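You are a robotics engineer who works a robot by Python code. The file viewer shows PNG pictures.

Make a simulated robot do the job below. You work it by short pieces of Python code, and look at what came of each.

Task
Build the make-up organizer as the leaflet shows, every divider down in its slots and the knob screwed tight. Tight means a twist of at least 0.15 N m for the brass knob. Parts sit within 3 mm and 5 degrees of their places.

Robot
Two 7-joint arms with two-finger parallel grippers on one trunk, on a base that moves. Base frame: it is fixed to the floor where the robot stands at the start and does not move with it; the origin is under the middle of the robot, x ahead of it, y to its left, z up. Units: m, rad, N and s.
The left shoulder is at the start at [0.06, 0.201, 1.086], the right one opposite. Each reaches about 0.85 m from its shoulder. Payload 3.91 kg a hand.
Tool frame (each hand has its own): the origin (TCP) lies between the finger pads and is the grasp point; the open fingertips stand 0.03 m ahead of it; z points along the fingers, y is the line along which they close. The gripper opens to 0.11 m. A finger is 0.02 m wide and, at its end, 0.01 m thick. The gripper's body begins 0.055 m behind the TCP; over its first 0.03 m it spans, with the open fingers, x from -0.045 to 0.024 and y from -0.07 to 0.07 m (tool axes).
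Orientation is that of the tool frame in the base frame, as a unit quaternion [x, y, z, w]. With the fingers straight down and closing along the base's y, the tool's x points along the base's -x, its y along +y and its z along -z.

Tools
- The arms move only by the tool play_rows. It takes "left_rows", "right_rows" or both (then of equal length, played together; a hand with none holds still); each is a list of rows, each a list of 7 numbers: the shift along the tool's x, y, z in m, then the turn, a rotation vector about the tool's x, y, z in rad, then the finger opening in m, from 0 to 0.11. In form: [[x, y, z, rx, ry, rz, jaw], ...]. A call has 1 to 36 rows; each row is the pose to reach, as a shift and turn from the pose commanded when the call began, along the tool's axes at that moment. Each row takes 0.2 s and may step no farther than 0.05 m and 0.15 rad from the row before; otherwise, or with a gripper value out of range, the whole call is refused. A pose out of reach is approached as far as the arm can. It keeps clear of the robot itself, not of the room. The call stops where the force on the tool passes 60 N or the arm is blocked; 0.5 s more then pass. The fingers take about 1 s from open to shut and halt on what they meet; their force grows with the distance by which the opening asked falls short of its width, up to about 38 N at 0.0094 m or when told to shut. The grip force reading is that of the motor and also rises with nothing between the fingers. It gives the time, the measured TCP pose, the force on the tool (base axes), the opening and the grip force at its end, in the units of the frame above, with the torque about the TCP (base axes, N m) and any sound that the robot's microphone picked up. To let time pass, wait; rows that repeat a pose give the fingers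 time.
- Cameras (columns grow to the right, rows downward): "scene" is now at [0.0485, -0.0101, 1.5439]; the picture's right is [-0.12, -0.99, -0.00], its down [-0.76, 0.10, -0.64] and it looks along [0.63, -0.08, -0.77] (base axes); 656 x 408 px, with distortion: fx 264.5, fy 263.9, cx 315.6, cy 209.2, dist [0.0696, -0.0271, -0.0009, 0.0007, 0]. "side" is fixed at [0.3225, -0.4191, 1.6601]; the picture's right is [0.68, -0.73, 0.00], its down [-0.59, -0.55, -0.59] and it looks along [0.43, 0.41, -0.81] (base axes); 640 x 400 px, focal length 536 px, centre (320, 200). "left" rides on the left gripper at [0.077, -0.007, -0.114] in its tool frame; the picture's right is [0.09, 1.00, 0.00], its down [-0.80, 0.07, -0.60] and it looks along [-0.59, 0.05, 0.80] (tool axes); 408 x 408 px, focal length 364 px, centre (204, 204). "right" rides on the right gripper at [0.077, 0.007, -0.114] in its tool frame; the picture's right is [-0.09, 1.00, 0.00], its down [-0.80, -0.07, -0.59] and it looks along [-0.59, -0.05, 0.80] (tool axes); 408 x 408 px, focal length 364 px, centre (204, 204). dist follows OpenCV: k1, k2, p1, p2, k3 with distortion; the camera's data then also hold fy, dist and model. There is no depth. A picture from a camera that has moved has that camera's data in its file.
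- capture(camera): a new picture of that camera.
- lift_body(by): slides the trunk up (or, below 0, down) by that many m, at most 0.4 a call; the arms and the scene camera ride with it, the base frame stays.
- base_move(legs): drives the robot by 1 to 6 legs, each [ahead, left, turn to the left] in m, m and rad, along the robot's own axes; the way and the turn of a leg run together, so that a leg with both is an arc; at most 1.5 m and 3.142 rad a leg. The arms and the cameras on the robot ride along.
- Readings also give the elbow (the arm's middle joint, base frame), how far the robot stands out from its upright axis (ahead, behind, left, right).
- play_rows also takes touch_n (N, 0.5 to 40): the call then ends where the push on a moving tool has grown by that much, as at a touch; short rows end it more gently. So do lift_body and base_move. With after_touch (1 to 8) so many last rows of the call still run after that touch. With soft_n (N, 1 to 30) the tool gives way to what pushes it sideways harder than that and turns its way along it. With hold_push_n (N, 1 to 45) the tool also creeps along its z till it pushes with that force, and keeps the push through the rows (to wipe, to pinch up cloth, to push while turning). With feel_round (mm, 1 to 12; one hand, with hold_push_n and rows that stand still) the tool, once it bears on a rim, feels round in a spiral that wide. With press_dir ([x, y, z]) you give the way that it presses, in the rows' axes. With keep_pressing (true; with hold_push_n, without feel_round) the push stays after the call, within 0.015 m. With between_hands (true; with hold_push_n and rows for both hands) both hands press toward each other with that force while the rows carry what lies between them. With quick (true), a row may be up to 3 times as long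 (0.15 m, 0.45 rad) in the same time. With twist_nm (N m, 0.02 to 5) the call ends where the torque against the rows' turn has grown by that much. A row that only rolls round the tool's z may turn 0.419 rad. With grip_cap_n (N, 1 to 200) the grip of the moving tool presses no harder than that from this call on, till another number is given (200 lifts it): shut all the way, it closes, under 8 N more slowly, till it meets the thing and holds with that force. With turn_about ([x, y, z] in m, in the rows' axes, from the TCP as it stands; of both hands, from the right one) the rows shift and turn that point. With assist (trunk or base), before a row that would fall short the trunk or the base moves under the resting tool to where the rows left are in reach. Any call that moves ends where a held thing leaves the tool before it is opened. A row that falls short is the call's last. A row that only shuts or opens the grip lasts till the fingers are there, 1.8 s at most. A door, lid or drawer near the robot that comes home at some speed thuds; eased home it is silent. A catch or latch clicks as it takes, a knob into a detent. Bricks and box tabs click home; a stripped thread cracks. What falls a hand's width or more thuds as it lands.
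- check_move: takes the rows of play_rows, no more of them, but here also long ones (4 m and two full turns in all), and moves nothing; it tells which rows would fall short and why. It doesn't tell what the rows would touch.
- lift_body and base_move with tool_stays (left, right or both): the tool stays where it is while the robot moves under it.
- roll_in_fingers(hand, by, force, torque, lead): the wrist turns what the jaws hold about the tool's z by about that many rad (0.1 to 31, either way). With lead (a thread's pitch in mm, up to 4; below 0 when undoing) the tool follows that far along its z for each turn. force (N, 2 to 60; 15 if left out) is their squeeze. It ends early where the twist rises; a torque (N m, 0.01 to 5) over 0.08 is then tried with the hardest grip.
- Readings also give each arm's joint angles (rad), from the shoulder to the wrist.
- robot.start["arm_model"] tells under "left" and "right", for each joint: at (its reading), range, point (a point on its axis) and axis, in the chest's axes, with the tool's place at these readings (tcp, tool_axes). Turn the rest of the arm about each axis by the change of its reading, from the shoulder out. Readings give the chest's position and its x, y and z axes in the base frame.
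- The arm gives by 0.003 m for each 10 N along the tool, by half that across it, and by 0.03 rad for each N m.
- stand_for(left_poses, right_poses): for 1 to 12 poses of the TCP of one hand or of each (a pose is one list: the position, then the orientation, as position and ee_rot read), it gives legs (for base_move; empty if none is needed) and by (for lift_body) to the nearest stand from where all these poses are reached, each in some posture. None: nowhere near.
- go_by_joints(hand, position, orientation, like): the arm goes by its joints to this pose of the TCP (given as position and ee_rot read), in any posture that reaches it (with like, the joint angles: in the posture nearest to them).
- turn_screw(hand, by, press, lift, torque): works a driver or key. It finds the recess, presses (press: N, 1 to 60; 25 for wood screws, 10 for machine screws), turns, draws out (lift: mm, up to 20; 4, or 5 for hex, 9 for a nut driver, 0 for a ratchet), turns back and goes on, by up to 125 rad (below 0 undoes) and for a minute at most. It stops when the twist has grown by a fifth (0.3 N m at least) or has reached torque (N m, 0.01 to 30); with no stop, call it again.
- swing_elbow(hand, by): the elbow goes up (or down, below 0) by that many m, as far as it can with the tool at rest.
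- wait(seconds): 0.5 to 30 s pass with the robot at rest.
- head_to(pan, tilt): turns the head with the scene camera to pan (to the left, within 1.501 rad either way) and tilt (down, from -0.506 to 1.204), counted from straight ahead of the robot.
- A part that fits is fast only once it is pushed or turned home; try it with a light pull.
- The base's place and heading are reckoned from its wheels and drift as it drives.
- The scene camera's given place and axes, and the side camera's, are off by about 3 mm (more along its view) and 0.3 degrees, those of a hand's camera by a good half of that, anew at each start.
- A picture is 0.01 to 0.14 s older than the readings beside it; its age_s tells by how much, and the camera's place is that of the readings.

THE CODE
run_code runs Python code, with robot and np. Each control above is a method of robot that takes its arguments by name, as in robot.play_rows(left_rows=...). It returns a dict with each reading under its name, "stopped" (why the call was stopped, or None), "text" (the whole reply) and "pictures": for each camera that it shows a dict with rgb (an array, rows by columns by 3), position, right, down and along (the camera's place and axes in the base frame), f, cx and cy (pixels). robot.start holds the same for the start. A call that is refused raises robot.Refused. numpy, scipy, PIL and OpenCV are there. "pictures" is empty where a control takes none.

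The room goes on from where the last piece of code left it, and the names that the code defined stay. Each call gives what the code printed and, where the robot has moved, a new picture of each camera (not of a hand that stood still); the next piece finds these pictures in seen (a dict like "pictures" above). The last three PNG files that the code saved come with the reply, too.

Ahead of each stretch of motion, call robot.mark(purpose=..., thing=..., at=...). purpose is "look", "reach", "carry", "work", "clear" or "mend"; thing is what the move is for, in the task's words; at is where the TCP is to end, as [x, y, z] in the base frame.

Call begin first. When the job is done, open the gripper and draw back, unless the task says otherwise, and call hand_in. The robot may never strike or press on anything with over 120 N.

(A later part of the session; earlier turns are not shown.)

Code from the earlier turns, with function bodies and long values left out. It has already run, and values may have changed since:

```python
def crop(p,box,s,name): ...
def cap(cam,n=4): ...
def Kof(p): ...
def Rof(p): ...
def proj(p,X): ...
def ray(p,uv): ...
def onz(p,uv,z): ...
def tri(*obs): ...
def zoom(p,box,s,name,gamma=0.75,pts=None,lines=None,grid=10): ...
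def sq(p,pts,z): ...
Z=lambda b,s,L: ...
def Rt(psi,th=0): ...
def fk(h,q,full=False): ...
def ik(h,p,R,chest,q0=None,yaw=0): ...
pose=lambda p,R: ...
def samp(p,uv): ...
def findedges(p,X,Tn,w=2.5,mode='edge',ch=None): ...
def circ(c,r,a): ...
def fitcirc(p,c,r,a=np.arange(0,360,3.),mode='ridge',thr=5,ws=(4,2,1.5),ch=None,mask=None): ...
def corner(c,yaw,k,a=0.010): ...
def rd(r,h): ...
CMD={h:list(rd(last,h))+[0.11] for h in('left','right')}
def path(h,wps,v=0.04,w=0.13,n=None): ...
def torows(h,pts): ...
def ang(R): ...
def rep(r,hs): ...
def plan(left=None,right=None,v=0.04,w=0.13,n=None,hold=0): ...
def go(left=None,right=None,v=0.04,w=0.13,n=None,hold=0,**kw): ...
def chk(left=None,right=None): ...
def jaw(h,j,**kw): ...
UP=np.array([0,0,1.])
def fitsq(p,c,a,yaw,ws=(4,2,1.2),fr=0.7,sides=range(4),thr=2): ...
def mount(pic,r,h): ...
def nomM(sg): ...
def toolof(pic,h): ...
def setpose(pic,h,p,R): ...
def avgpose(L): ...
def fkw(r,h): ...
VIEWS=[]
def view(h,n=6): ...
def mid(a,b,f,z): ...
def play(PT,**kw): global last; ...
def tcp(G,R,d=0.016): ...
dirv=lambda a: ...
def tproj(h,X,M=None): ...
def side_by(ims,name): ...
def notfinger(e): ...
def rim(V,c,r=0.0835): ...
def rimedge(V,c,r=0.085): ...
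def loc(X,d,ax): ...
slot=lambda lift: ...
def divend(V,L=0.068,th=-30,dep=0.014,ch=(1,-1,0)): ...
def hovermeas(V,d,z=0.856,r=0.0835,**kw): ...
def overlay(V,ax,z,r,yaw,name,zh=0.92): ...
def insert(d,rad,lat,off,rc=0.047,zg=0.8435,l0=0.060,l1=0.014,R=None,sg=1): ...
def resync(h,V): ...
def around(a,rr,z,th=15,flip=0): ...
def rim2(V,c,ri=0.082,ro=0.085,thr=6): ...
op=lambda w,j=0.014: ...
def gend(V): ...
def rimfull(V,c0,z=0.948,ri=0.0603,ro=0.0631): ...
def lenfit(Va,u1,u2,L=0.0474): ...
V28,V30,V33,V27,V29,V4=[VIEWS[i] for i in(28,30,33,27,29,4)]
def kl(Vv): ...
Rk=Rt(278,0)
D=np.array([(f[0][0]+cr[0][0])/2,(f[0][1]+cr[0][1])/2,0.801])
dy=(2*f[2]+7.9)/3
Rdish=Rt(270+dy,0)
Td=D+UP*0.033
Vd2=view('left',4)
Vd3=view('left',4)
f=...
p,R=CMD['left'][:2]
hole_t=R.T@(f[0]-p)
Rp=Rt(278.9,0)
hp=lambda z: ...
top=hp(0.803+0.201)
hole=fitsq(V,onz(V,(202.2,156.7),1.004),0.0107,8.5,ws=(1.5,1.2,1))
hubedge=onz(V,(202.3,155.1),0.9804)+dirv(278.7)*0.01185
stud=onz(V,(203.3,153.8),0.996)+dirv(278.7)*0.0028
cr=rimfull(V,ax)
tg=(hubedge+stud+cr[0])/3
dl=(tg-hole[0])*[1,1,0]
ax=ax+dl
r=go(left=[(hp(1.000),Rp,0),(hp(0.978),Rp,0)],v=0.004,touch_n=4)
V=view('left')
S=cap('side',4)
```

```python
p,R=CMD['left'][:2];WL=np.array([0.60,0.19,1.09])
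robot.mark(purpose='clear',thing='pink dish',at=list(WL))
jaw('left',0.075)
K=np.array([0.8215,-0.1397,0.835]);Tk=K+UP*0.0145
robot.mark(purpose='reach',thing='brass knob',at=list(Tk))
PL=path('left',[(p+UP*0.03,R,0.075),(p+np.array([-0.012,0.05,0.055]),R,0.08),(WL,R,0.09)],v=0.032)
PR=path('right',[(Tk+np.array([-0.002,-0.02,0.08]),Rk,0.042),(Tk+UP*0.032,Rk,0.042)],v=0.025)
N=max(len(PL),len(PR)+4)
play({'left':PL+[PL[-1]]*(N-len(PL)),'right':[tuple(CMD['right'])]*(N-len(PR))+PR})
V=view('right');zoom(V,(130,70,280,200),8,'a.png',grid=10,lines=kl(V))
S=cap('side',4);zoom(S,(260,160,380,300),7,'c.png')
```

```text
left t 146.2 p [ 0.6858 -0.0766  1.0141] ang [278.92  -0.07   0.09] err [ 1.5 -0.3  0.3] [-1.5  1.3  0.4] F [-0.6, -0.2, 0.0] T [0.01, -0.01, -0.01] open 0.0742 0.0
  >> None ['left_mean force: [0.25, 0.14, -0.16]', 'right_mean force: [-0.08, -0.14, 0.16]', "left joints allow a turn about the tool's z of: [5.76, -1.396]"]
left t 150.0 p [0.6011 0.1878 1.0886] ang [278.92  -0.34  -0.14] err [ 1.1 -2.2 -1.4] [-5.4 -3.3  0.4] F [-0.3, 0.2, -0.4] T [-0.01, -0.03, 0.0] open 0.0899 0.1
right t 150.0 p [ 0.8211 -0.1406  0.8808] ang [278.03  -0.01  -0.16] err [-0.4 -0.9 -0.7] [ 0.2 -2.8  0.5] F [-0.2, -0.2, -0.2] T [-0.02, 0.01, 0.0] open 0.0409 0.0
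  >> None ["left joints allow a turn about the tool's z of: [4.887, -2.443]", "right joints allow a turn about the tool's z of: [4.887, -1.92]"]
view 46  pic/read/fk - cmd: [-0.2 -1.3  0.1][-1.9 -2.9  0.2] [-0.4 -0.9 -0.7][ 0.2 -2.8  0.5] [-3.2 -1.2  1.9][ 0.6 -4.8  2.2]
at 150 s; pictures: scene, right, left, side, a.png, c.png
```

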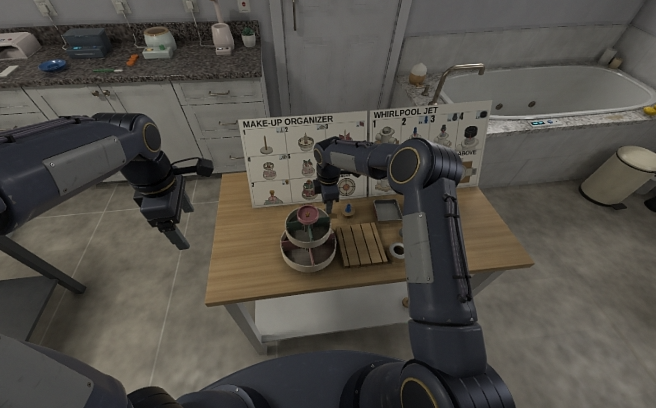

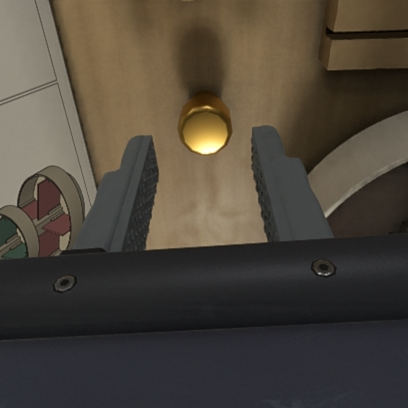

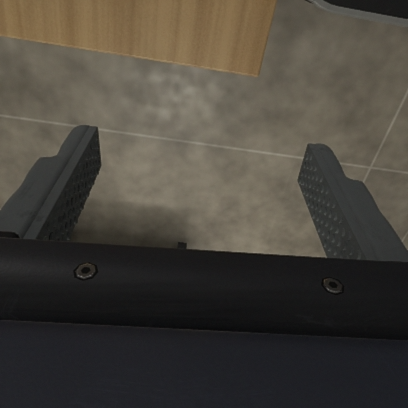

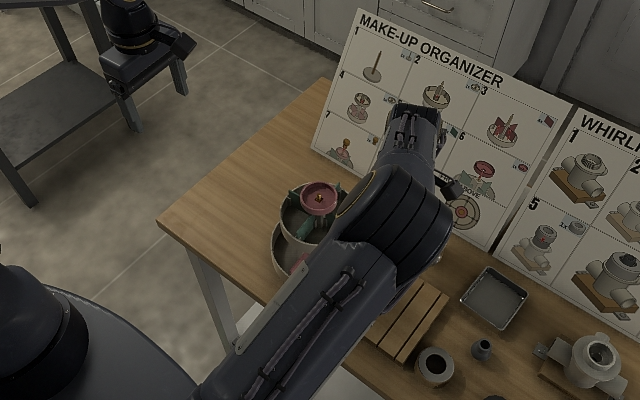

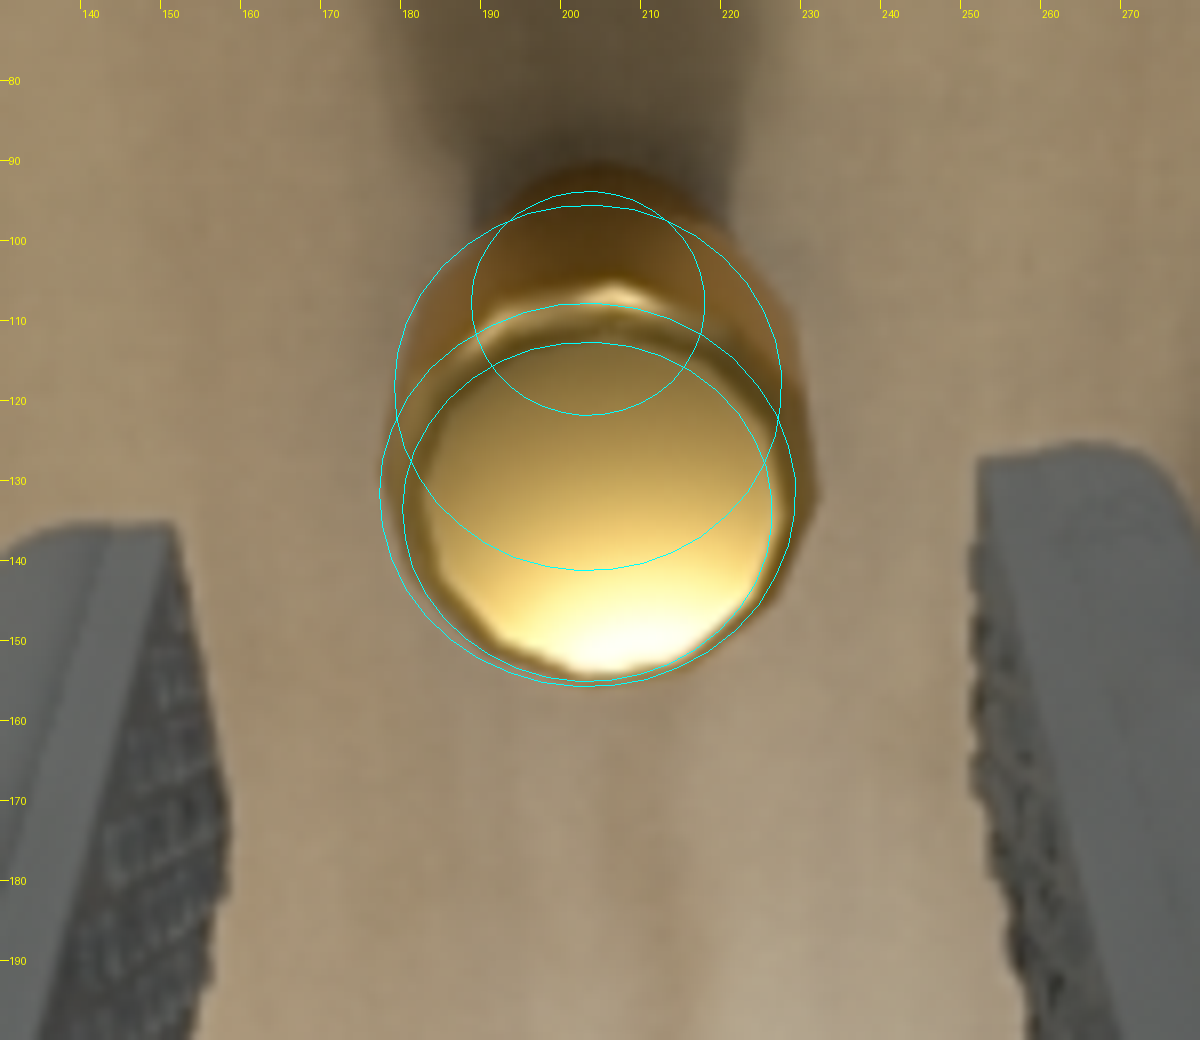

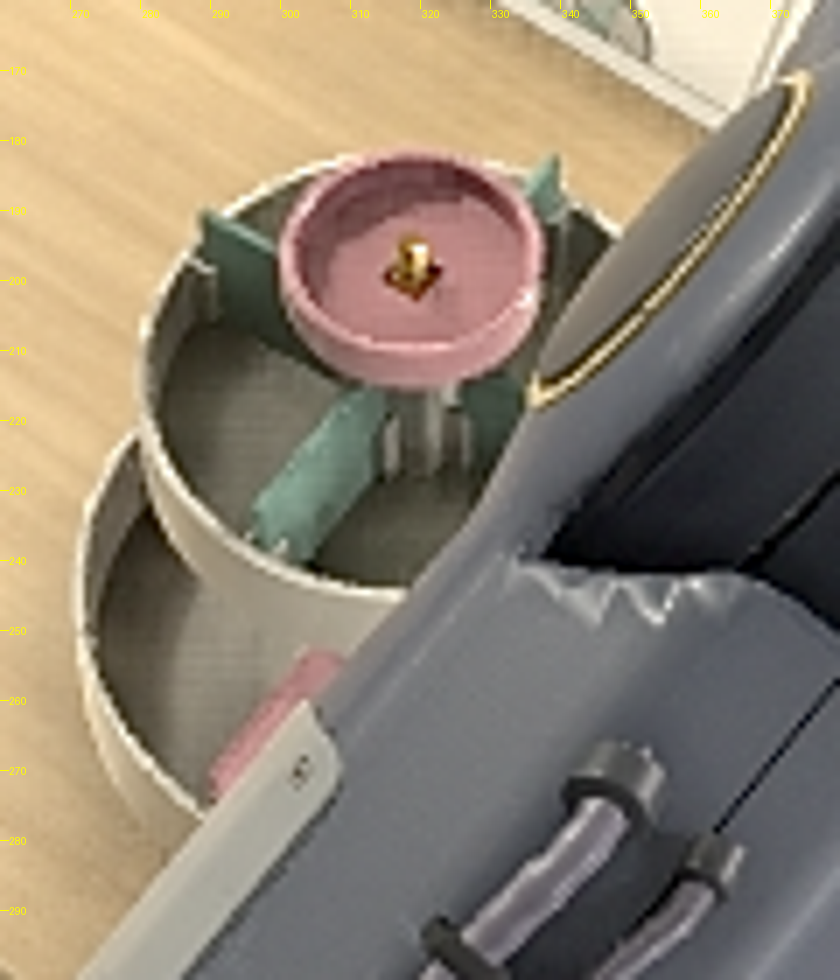

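```python
kt=tri((V,(205.2,133.2)),(V28,(275+241/9,120+333/9)),(V33,(315+(720-450)/9,145+343/9)));print(kt)
K=onz(V,(205.2,133.2),0.8345);print(K)
vs=[onz(V,u,0.8325)-K for u in[(232.3,131.5),(206.3,105.6),(177.3,129.5)]];va=[np.degrees(np.arctan2(v[1],v[0])) for v in vs];print(va,[np.hypot(*v[:2]) for v in vs])
v0=np.degrees(np.angle(np.exp(12j*np.radians(va)).sum())/12);fl=v0+15
psi=min([fl+90+30*k for k in range(-12,13)],key=lambda x:abs(x-282));print(v0,psi)
Rk=Rt(psi,0);Tk=K+UP*0.0148
r=go(right=[(Tk,Rk,0.038)],v=0.012)
Vk=view('right',4)
jaw('right',0.0)
Vk2=view('right',4)
side_by([zoom(Vv,(150,100,260,205),6,'b.png',lines=kl(Vv)) for Vv in(Vk,Vk2)],'b.png')
print('stud',tri((V30,(195.2,74.3)),(VIEWS[31],(192.7,123.7))),onz(V30,(195.2,74.3),0.9955),onz(VIEWS[31],(192.7,123.7),0.9955))
```

```text
(array([ 0.8214, -0.1402,  0.8359]), [array([-1.56,  1.48]), array([-0.4 , -0.39]), array([-0.57,  0.22])])
[ 0.8207 -0.1403  0.8345]
[np.float64(-177.27509845954984), np.float64(-89.16656546302363), np.float64(-1.1766898228737828)] [np.float64(0.013043377666476843), np.float64(0.012858889797957752), np.float64(0.01340753709921004)]
0.7950301979397659 285.79503019793975
right t 151.4 p [ 0.8201 -0.1397  0.8496] ang [285.69  -0.2   -0.3 ] err [-0.6  0.6  0.3] [-2.  -6.  -1.9] F [-1.0, 0.1, 0.7] T [0.01, 0.0, 0.01] open 0.0382 0.0
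  >> None ["right joints allow a turn about the tool's z of: [4.887, -1.745]"]
view 47  pic/read/fk - cmd: [-1.  -0.7 -0.2][-3.7 -7.  -5.1] [-0.6  0.6  0.3][-2.  -6.  -1.9] [-4.  -1.9  2.2][-2.2 -7.6 -4.1]
right t 152.3 p [ 0.8203 -0.1405  0.8507] ang [286.1   -0.21  -0.3 ] err [-0.4 -0.2  1.4] [-2.  -6.   5.3] F [-0.2, -0.3, -0.4] T [0.05, 0.0, 0.02] open 0.0255 37.9
  >> None ['left_mean force: [0.13, 0.08, -0.06]', 'right_mean force: [-0.06, 0.16, -0.06]', "right joints allow a turn about the tool's z of: [4.887, -1.745]"]
view 48  pic/read/fk - cmd: [-0.9 -0.9  0. ][-2.8 -4.8  5.1] [-0.4 -0.2  1.4][-2.  -6.   5.3] [-4.1 -1.6  1.7][-2.9 -6.1  5.5]
stud (array([ 0.6882, -0.0751,  0.9931]), [array([0.52, 0.03]), array([-0.69, -0.04])]) [ 0.6874 -0.0753  0.9955] [ 0.6871 -0.0749  0.9955]
at 152 s; pictures: scene, right, side, b.png
```

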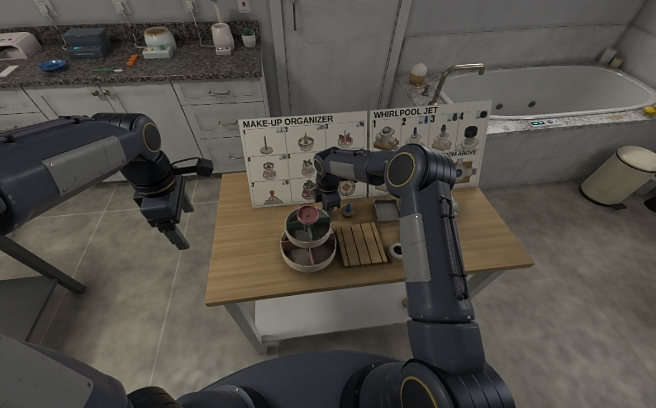

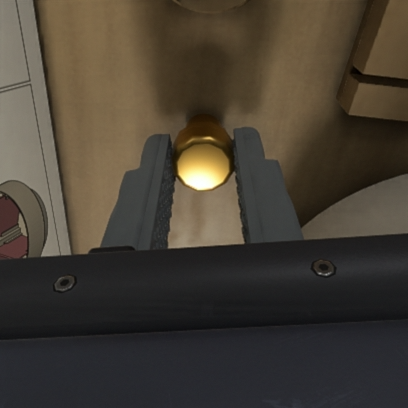

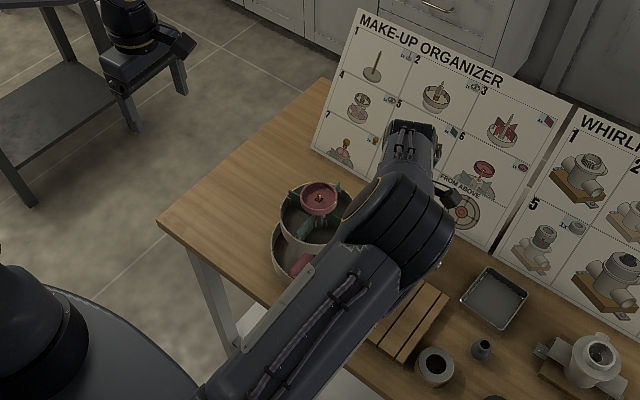

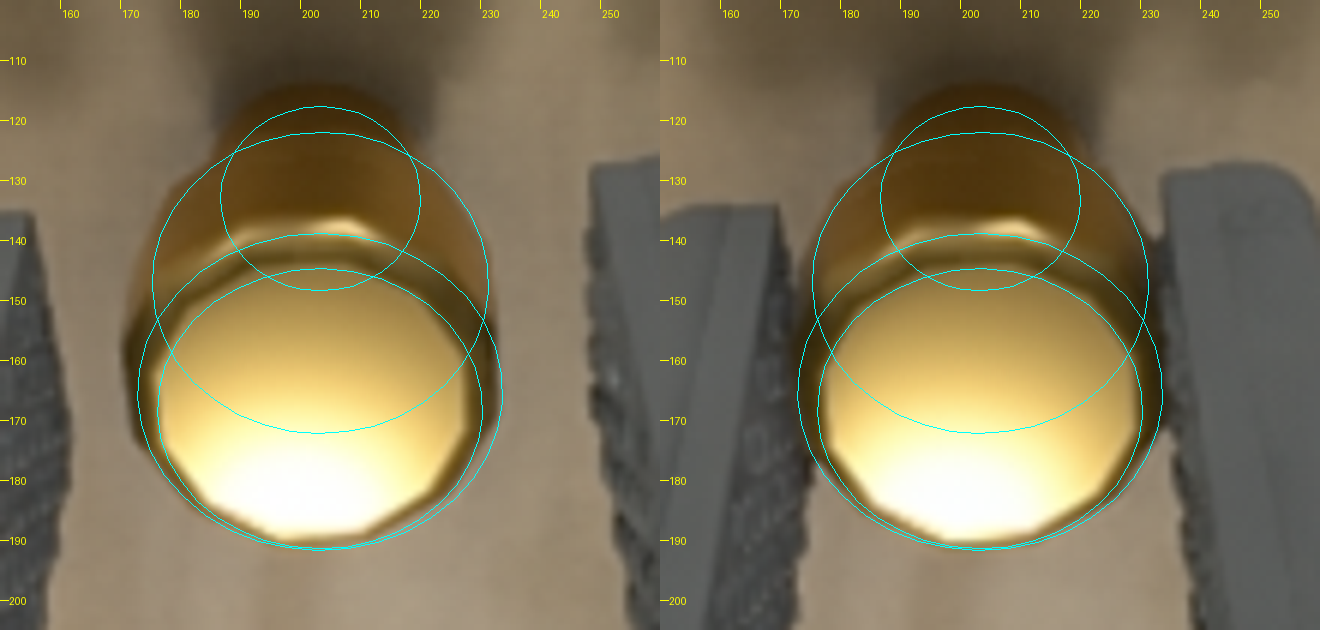

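```python
p,R=CMD['right'][:2];top=np.array([0.6870,-0.0755,p[2]+0.212])
robot.mark(purpose='carry',thing='brass knob',at=list(top-UP*0.02))
r=go(right=[(p+UP*0.05,R,0),(mid(p,top,0.1,p[2]+0.165),R,0),(mid(p,top,0.55,p[2]+0.225),R,0),(top,R,0)],v=0.03)
V=view('right');zoom(V,(110,40,300,210),7,'a.png',grid=10)
S=cap('side',4);zoom(S,(275,140,365,240),9,'c.png');C=cap('scene',4);zoom(C,(280,180,340,240),14,'b.png')
```

```text
right t 155.7 p [ 0.6851 -0.0769  1.0608] ang [286.1   -0.27  -0.21] err [-1.9 -1.4 -0.5] [-3.6 -4.8  5.3] F [-0.1, 0.4, -0.1] T [0.02, -0.01, 0.02] open 0.0254 38.3
  >> None ["right joints allow a turn about the tool's z of: [5.061, -2.094]"]
view 49  pic/read/fk - cmd: [-2.7 -1.5 -0.3][-2.1 -5.   4.6] [-1.9 -1.4 -0.5][-3.6 -4.8  5.3] [-5.2 -1.5  0.6][-3.4 -7.7  7.1]
at 156 s; pictures: scene, right, side, a.png, c.png, b.png
```

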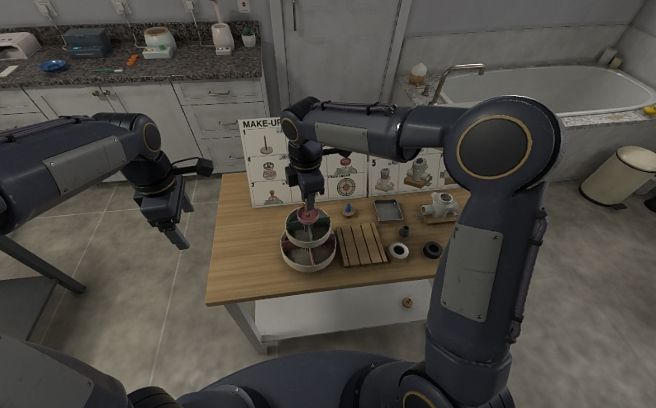

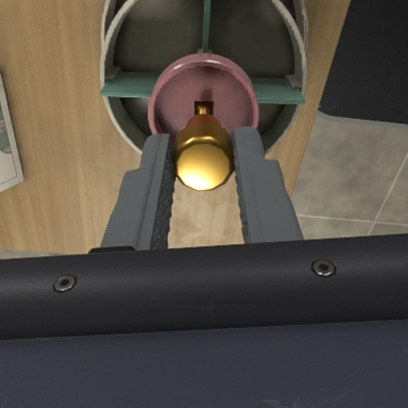

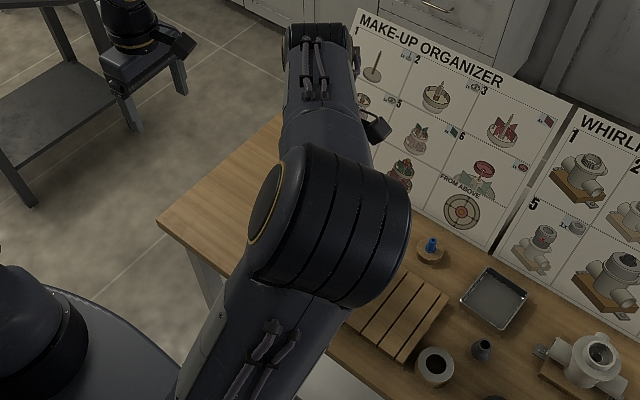

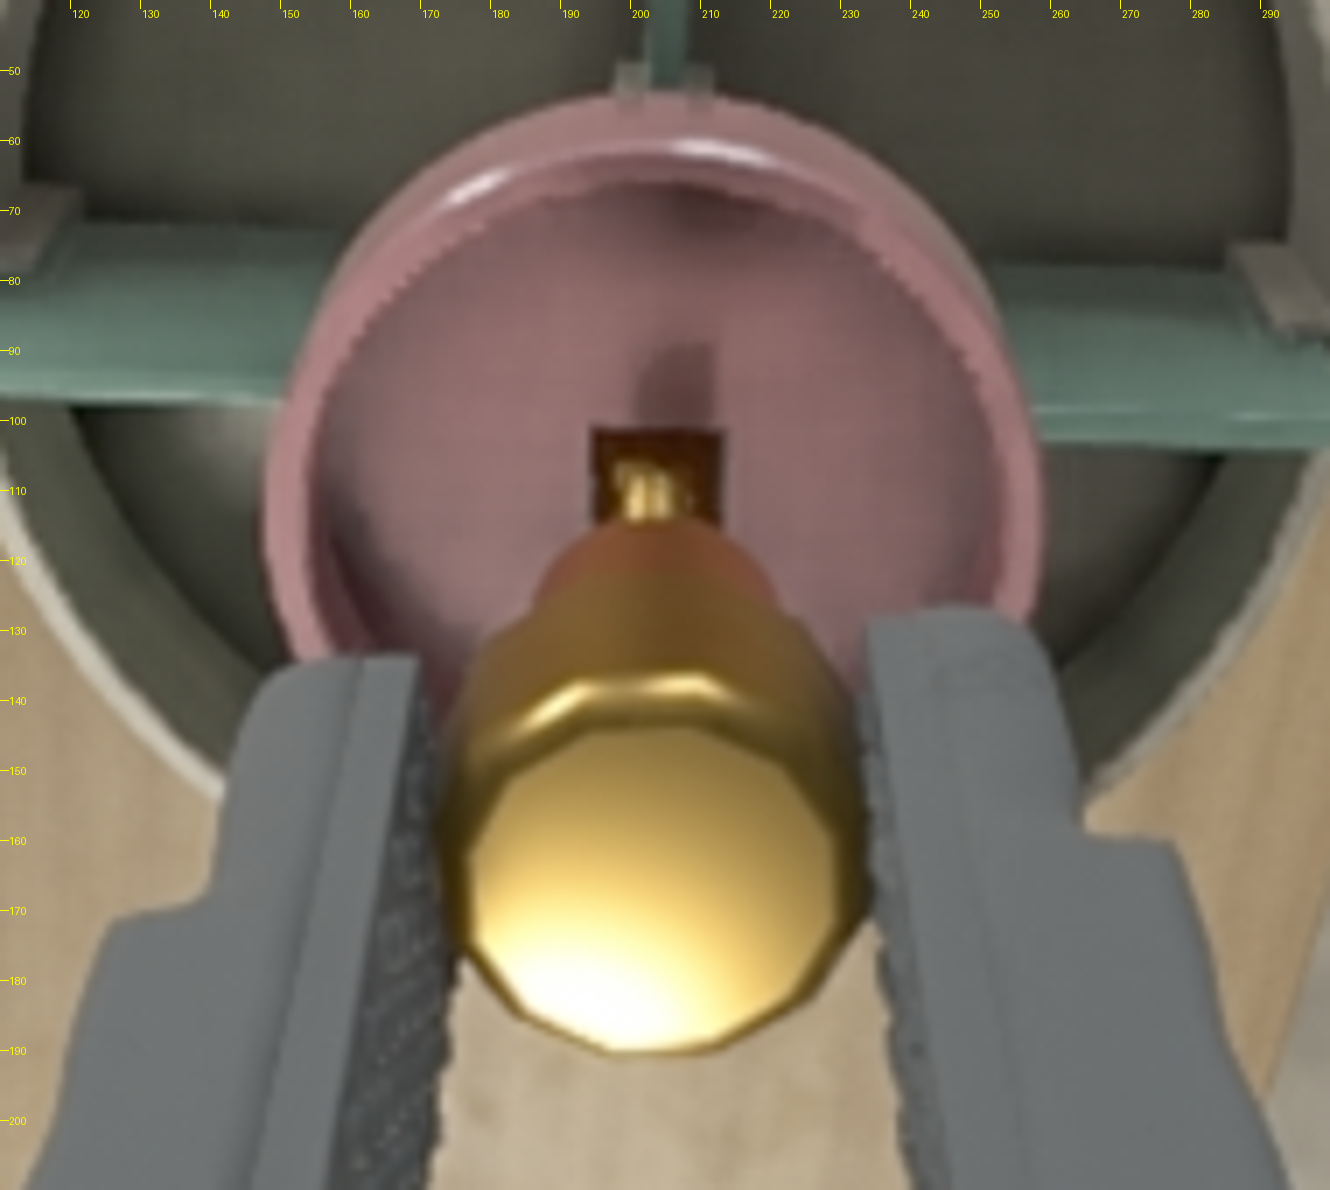

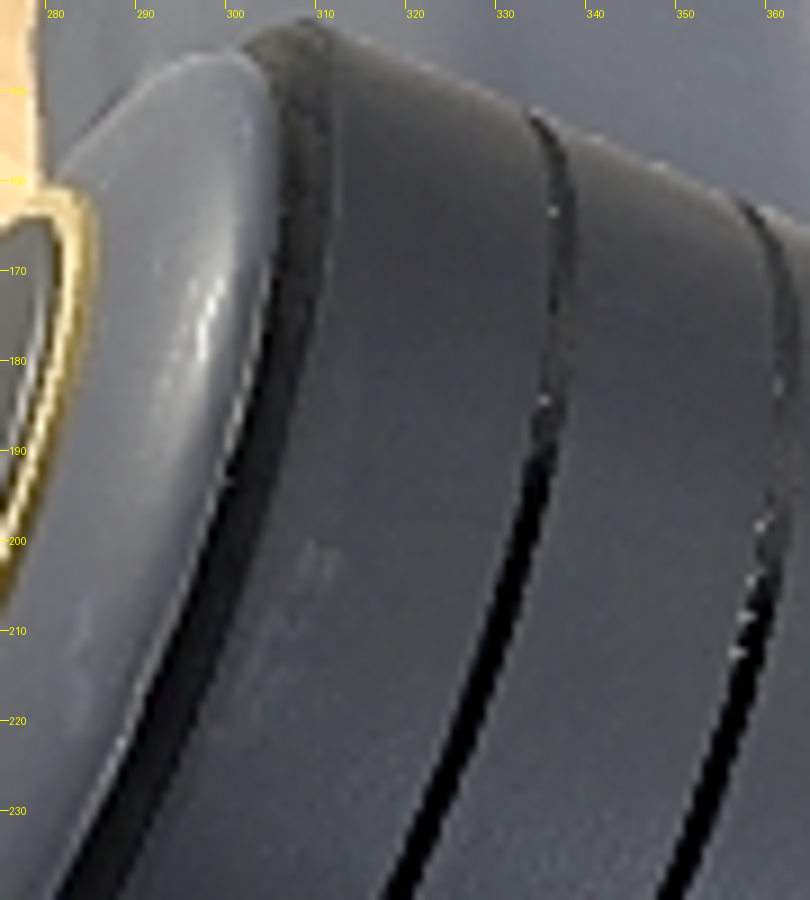

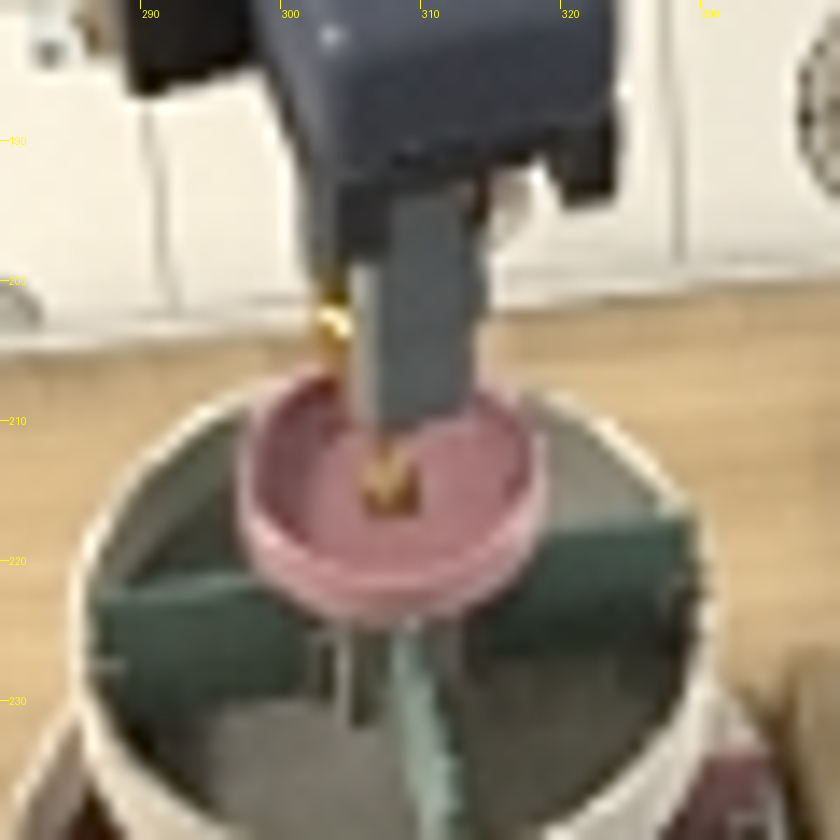

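```python
for z in(0.983,0.984,0.985):
    a_,b_=onz(V,(194.2,100.9),z),onz(V,(213.8,101.6),z);print(z,(a_+b_)/2-dirv(278.5)*0.00535,np.linalg.norm(a_-b_))
a_,b_=onz(V,(194.2,100.9),0.9843),onz(V,(213.8,101.6),0.9843);hc=(a_+b_)/2-dirv(278.5)*0.00535
kc=onz(V,(203.0,166.6),CMD['right'][0][2]-0.0148);print(hc,kc,rimfull(V,hc))
dl=(hc-kc)*[1,1,0]+[0.0002,0,0];print(dl);assert np.linalg.norm(dl)<0.002
p,R=CMD['right'][:2];zk0=Tk[2]
r=go(right=[(p+dl-UP*0.006,R,0),(p+dl-UP*0.031,R,0)],v=0.003,touch_n=4)
print('lift',CMD['right'][0][2]-zk0)
V=view('right');zoom(V,(110,40,300,210),6,'a.png',grid=10)
```

```text
0.983 [ 0.6868 -0.0746  0.983 ] 0.010581225907073114
0.984 [ 0.6868 -0.075   0.984 ] 0.010525767174647177
0.985 [ 0.6869 -0.0753  0.985 ] 0.01047030844222113
[ 0.6869 -0.0751  0.9843] [ 0.6874 -0.0767  1.0465] (array([ 0.6871, -0.0757,  0.9513]), 227, np.float64(0.158))
[-0.0003  0.0016  0.    ]
right t 158.3 p [ 0.6852 -0.0758  1.0369] ang [286.1   -0.18  -0.14] err [-1.5 -1.9  6.6] [-2.4 -3.2  5.3] F [0.7, 1.9, -0.8] T [0.0, 0.05, -0.01] open 0.0254 38.0
  >> stopped in row 11 (right hand): the force on the tool changed by as much as was asked; the commanded pose now lies on the row's line, as far along as the tool got ["right joints allow a turn about the tool's z of: [5.061, -2.269]", "stopped in row 11 (right hand): the force on the tool changed by as much as was asked; the commanded pose now lies on the row's line, as far along as the tool got"]
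lift 0.18759999999999988
view 50  pic/read/fk - cmd: [-1.5 -0.5 -0.6][-3.2 -4.1  5.2] [-1.5 -1.9  0. ][-2.4 -3.2  5.3] [-4.5 -2.7  1.5][-3.3 -4.4  4.8]
at 158 s; pictures: scene, right, side, a.png
```

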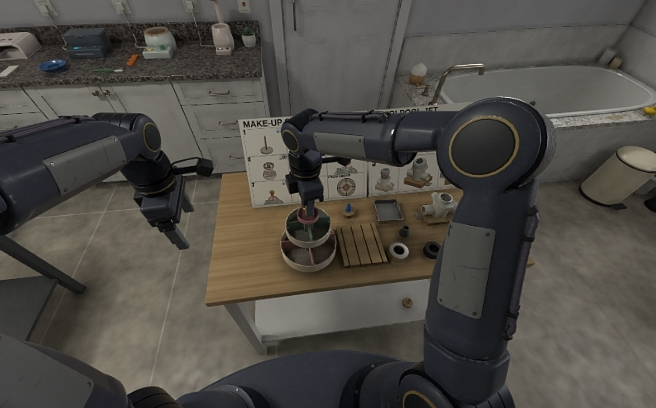

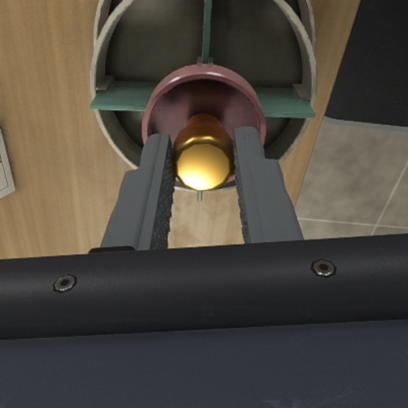

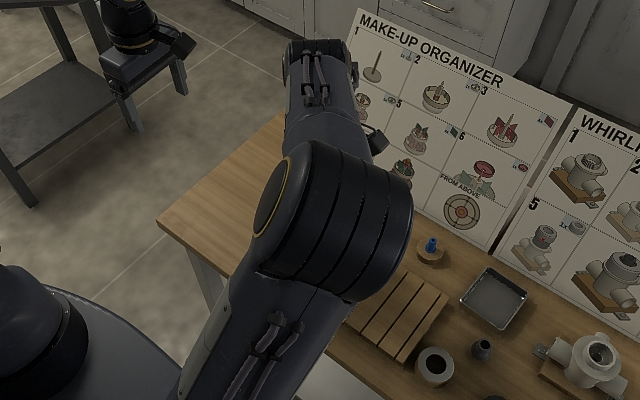

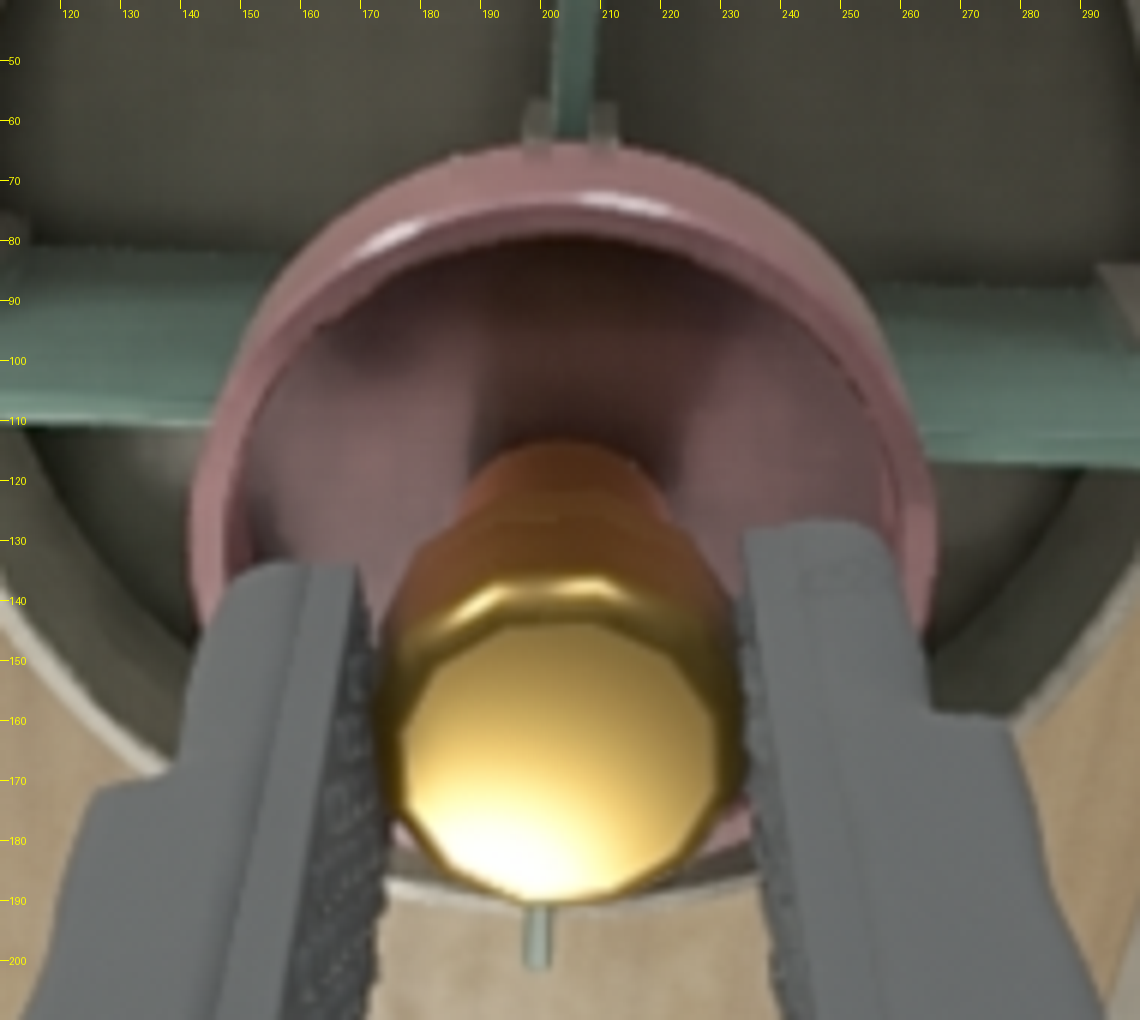

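```python
robot.mark(purpose='work',thing='brass knob',at=list(CMD['right'][0]-UP*0.0045))
Cb=cap('scene',4)
r=robot.roll_in_fingers(hand='right',by=19.0,force=15,torque=0.24,lead=1.0);last=r;print(r['text'])
C=cap('scene',4);side_by([zoom(x,(270,190,350,280),8,'b.png') for x in(Cb,C)],'b.png')
Vr=cap('right',4);zoom(Vr,(80,0,330,230),5,'a.png',grid=10)
```

```text
time: 199.9
left_position: [0.6007, 0.1889, 1.0892]
left_ee_rot: [0.76, -0.65, 0.003, 0.001]
left_wrist_force: [-0.6, -0.2, 0.5]
left_mean force: [-0.15, 0.19, 0.12]
left_torque: [0.02, -0.02, 0.03]
left_opening: 0.0899
left_finger_force: 0.1
left_joint angles: [-0.602, 0.276, -0.567, 1.737, -0.211, 1.192, 1.773]
left_elbow: [0.3092, 0.2028, 1.407]
right_position: [0.6851, -0.0732, 1.0365]
right_ee_rot: [0.664, 0.747, -0.005, -0.003]
right_wrist_force: [-0.6, -0.4, 0.0]
right_mean force: [-0.16, -1.13, -0.63]
right_torque: [0.0, 0.01, 0.02]
right_opening: 0.0408
right_finger_force: 0.0
right_joint angles: [-0.805, 0.75, -0.581, 1.471, 0.059, 1.138, 1.843]
right_elbow: [0.4246, -0.1804, 1.3753]
trunk travel left (down, up): [-0.529, 0.061]
robot x, y, heading: [0.1954, -0.0723, 0.083]
stands out: [0.547, 0.287, 0.323, 0.298]
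chest position: [0.1962, -0.07, 1.0852]
chest axes: [[0.9965, 0.0838, -0.0018], [-0.0838, 0.9965, -0.0006], [0.0018, 0.0008, 1.0]]
head pan, tilt: [-0.124, 0.876]
fingers rolled: 19.007
strokes: 7
at 200 s; pictures: scene, right, side, b.png, a.png
```

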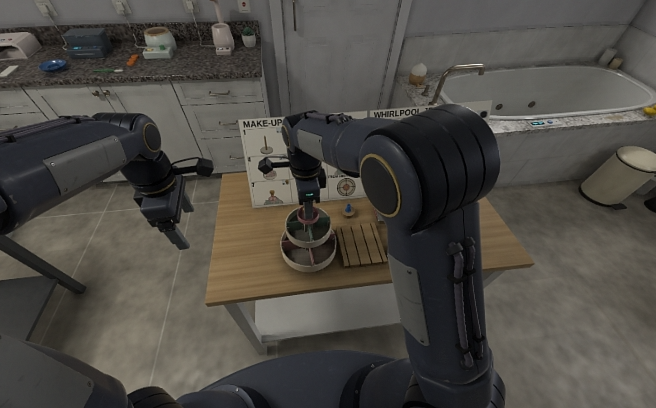

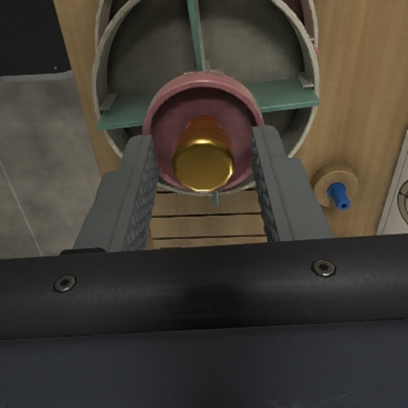

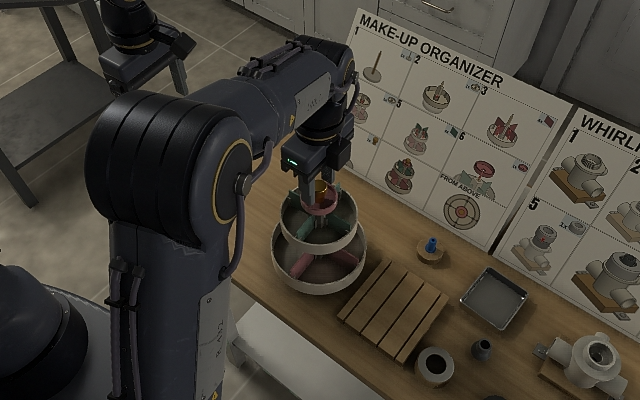

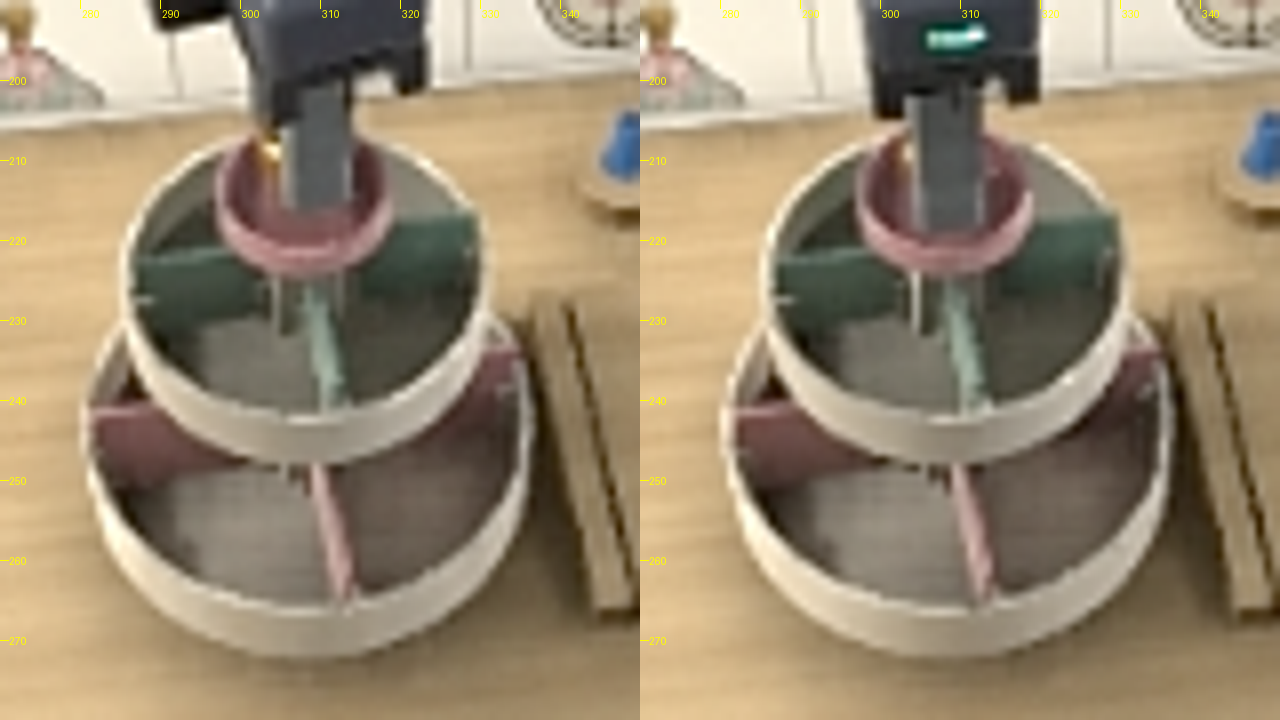

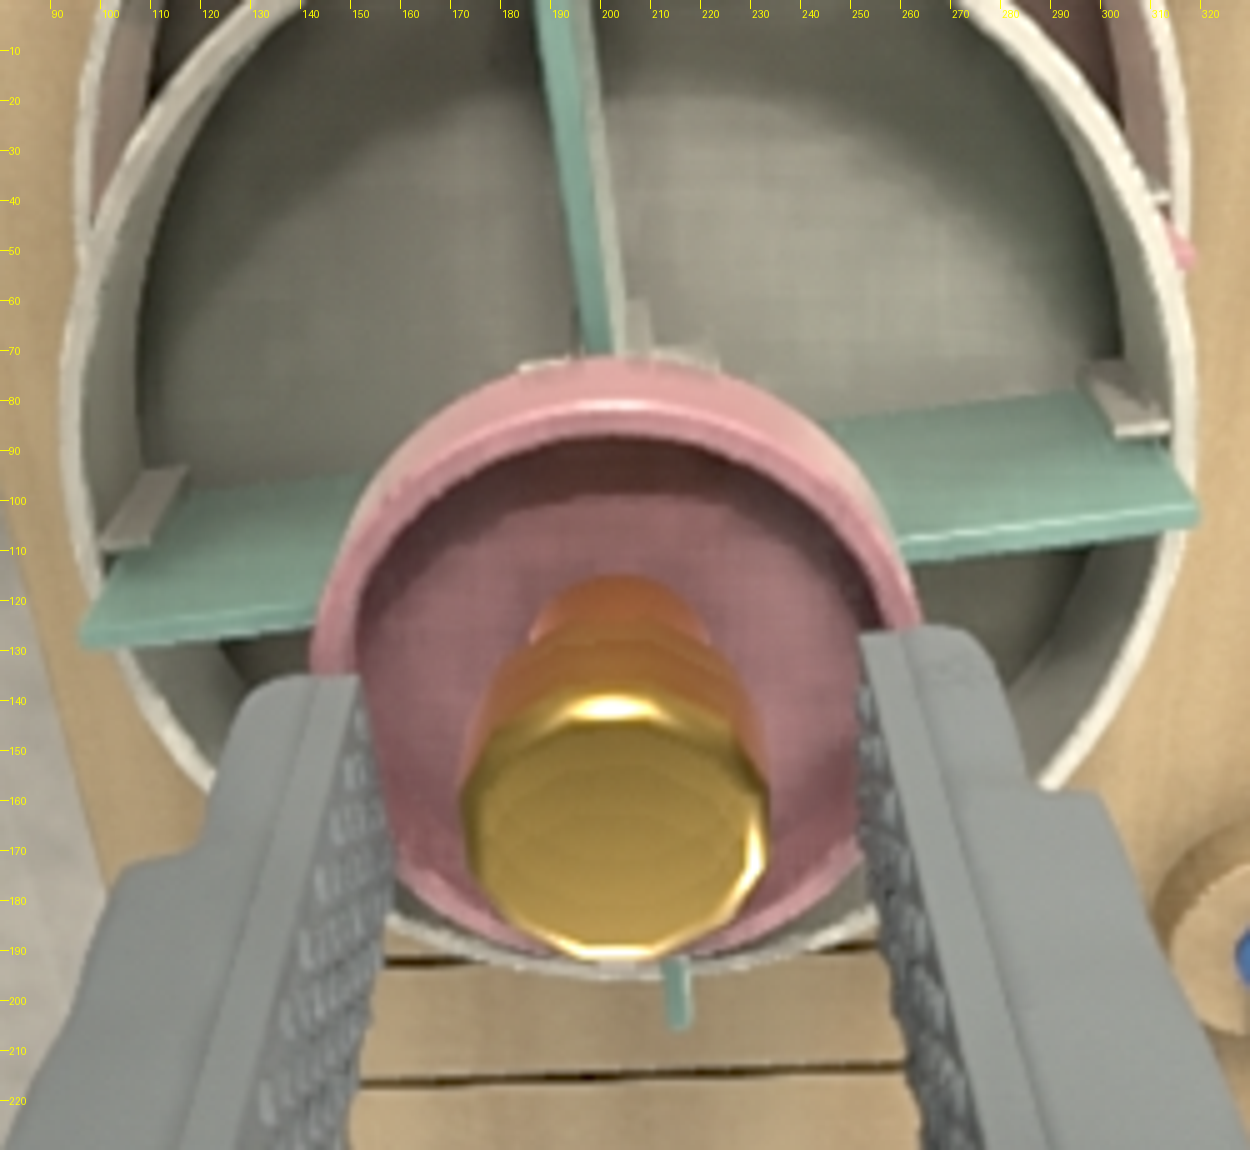

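```python
print('pic',toolof(Vr,'right')[0],'read',rd(last,'right')[0],'fk',fkw(last,'right')[0],ang(rd(last,'right')[1]))
V50=VIEWS[50];print('before',[m[0] for m in V50['meas']])
CMD['right']=list(avgpose([toolof(Vr,'right'),rd(last,'right')]))+[0.041]
V=view('right')
def fit12(V,c,ap=0.0109):
    c=np.array(c,float);res=[]
    a=np.arange(0,360,3.);cc,rr,e,m=fitcirc(V,c,ap,a=a,mode='edge',ws=(2,1.5,1.2),thr=4);return cc,rr,m
for Vv,u in((V50,(203.3,166.4)),(V,(202.5,167.5))):
    c=rimfull(Vv,Vv['tool'][0]);print('tray',c)
    dd=fitcirc(Vv,(c[0][0],c[0][1],c[0][2]+0.044),0.0262,a=np.arange(-80,81,2.)+ang(Vv['tool'][1])[0],mode='edge',ws=(2.5,2,1.5));print(' dish',dd[0],dd[1],dd[3])
    for dz in(0.068,0.071,0.074): print('  knob',dz,(onz(Vv,u,c[0][2]+dz)-c[0])*1e3)
S=cap('side',6);zoom(S,(290,160,350,225),14,'c.png')
side_by([zoom(x,(130,55,280,210),6,'b.png') for x in(V50,V)],'b.png')
```

```text
pic [ 0.6868 -0.0739  1.0349] read [ 0.6851 -0.0732  1.0365] fk [ 0.6835 -0.076   1.0369] [96.73  0.12 -0.66]
before [array([ 0.6852, -0.0744,  1.0363]), array([ 0.6852, -0.0758,  1.0369]), array([ 0.6822, -0.0767,  1.0384])]
view 51  pic/read/fk - cmd: [ 0.8 -0.4 -0.8][ 0.1 -0.8  0.1] [-0.8  0.4  0.8][-0.1  0.8 -0.1] [-2.4 -2.4  1.2][-0.8 -2.7 -0.5]
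tray (array([ 0.6869, -0.0752,  0.9497]), 231, np.float64(0.191))
 dish [ 0.6866 -0.0748  0.9937] 0.026561521970794713 0.08615918041277038
  knob 0.068 [-0.4553  2.5561 68.    ]
  knob 0.071 [-0.13    0.8148 71.    ]
  knob 0.074 [ 0.1952 -0.9264 74.    ]
tray (array([ 0.6861, -0.0737,  0.9504]), 222, np.float64(0.139))
 dish [ 0.6863 -0.0721  0.9944] 0.025209871031856953 0.14980923373483432
  knob 0.068 [-0.6536 -0.6507 68.    ]
  knob 0.071 [-0.6626  1.1462 71.    ]
  knob 0.074 [-0.6715  2.943  74.    ]
at 200 s; pictures: c.png, b.png
```

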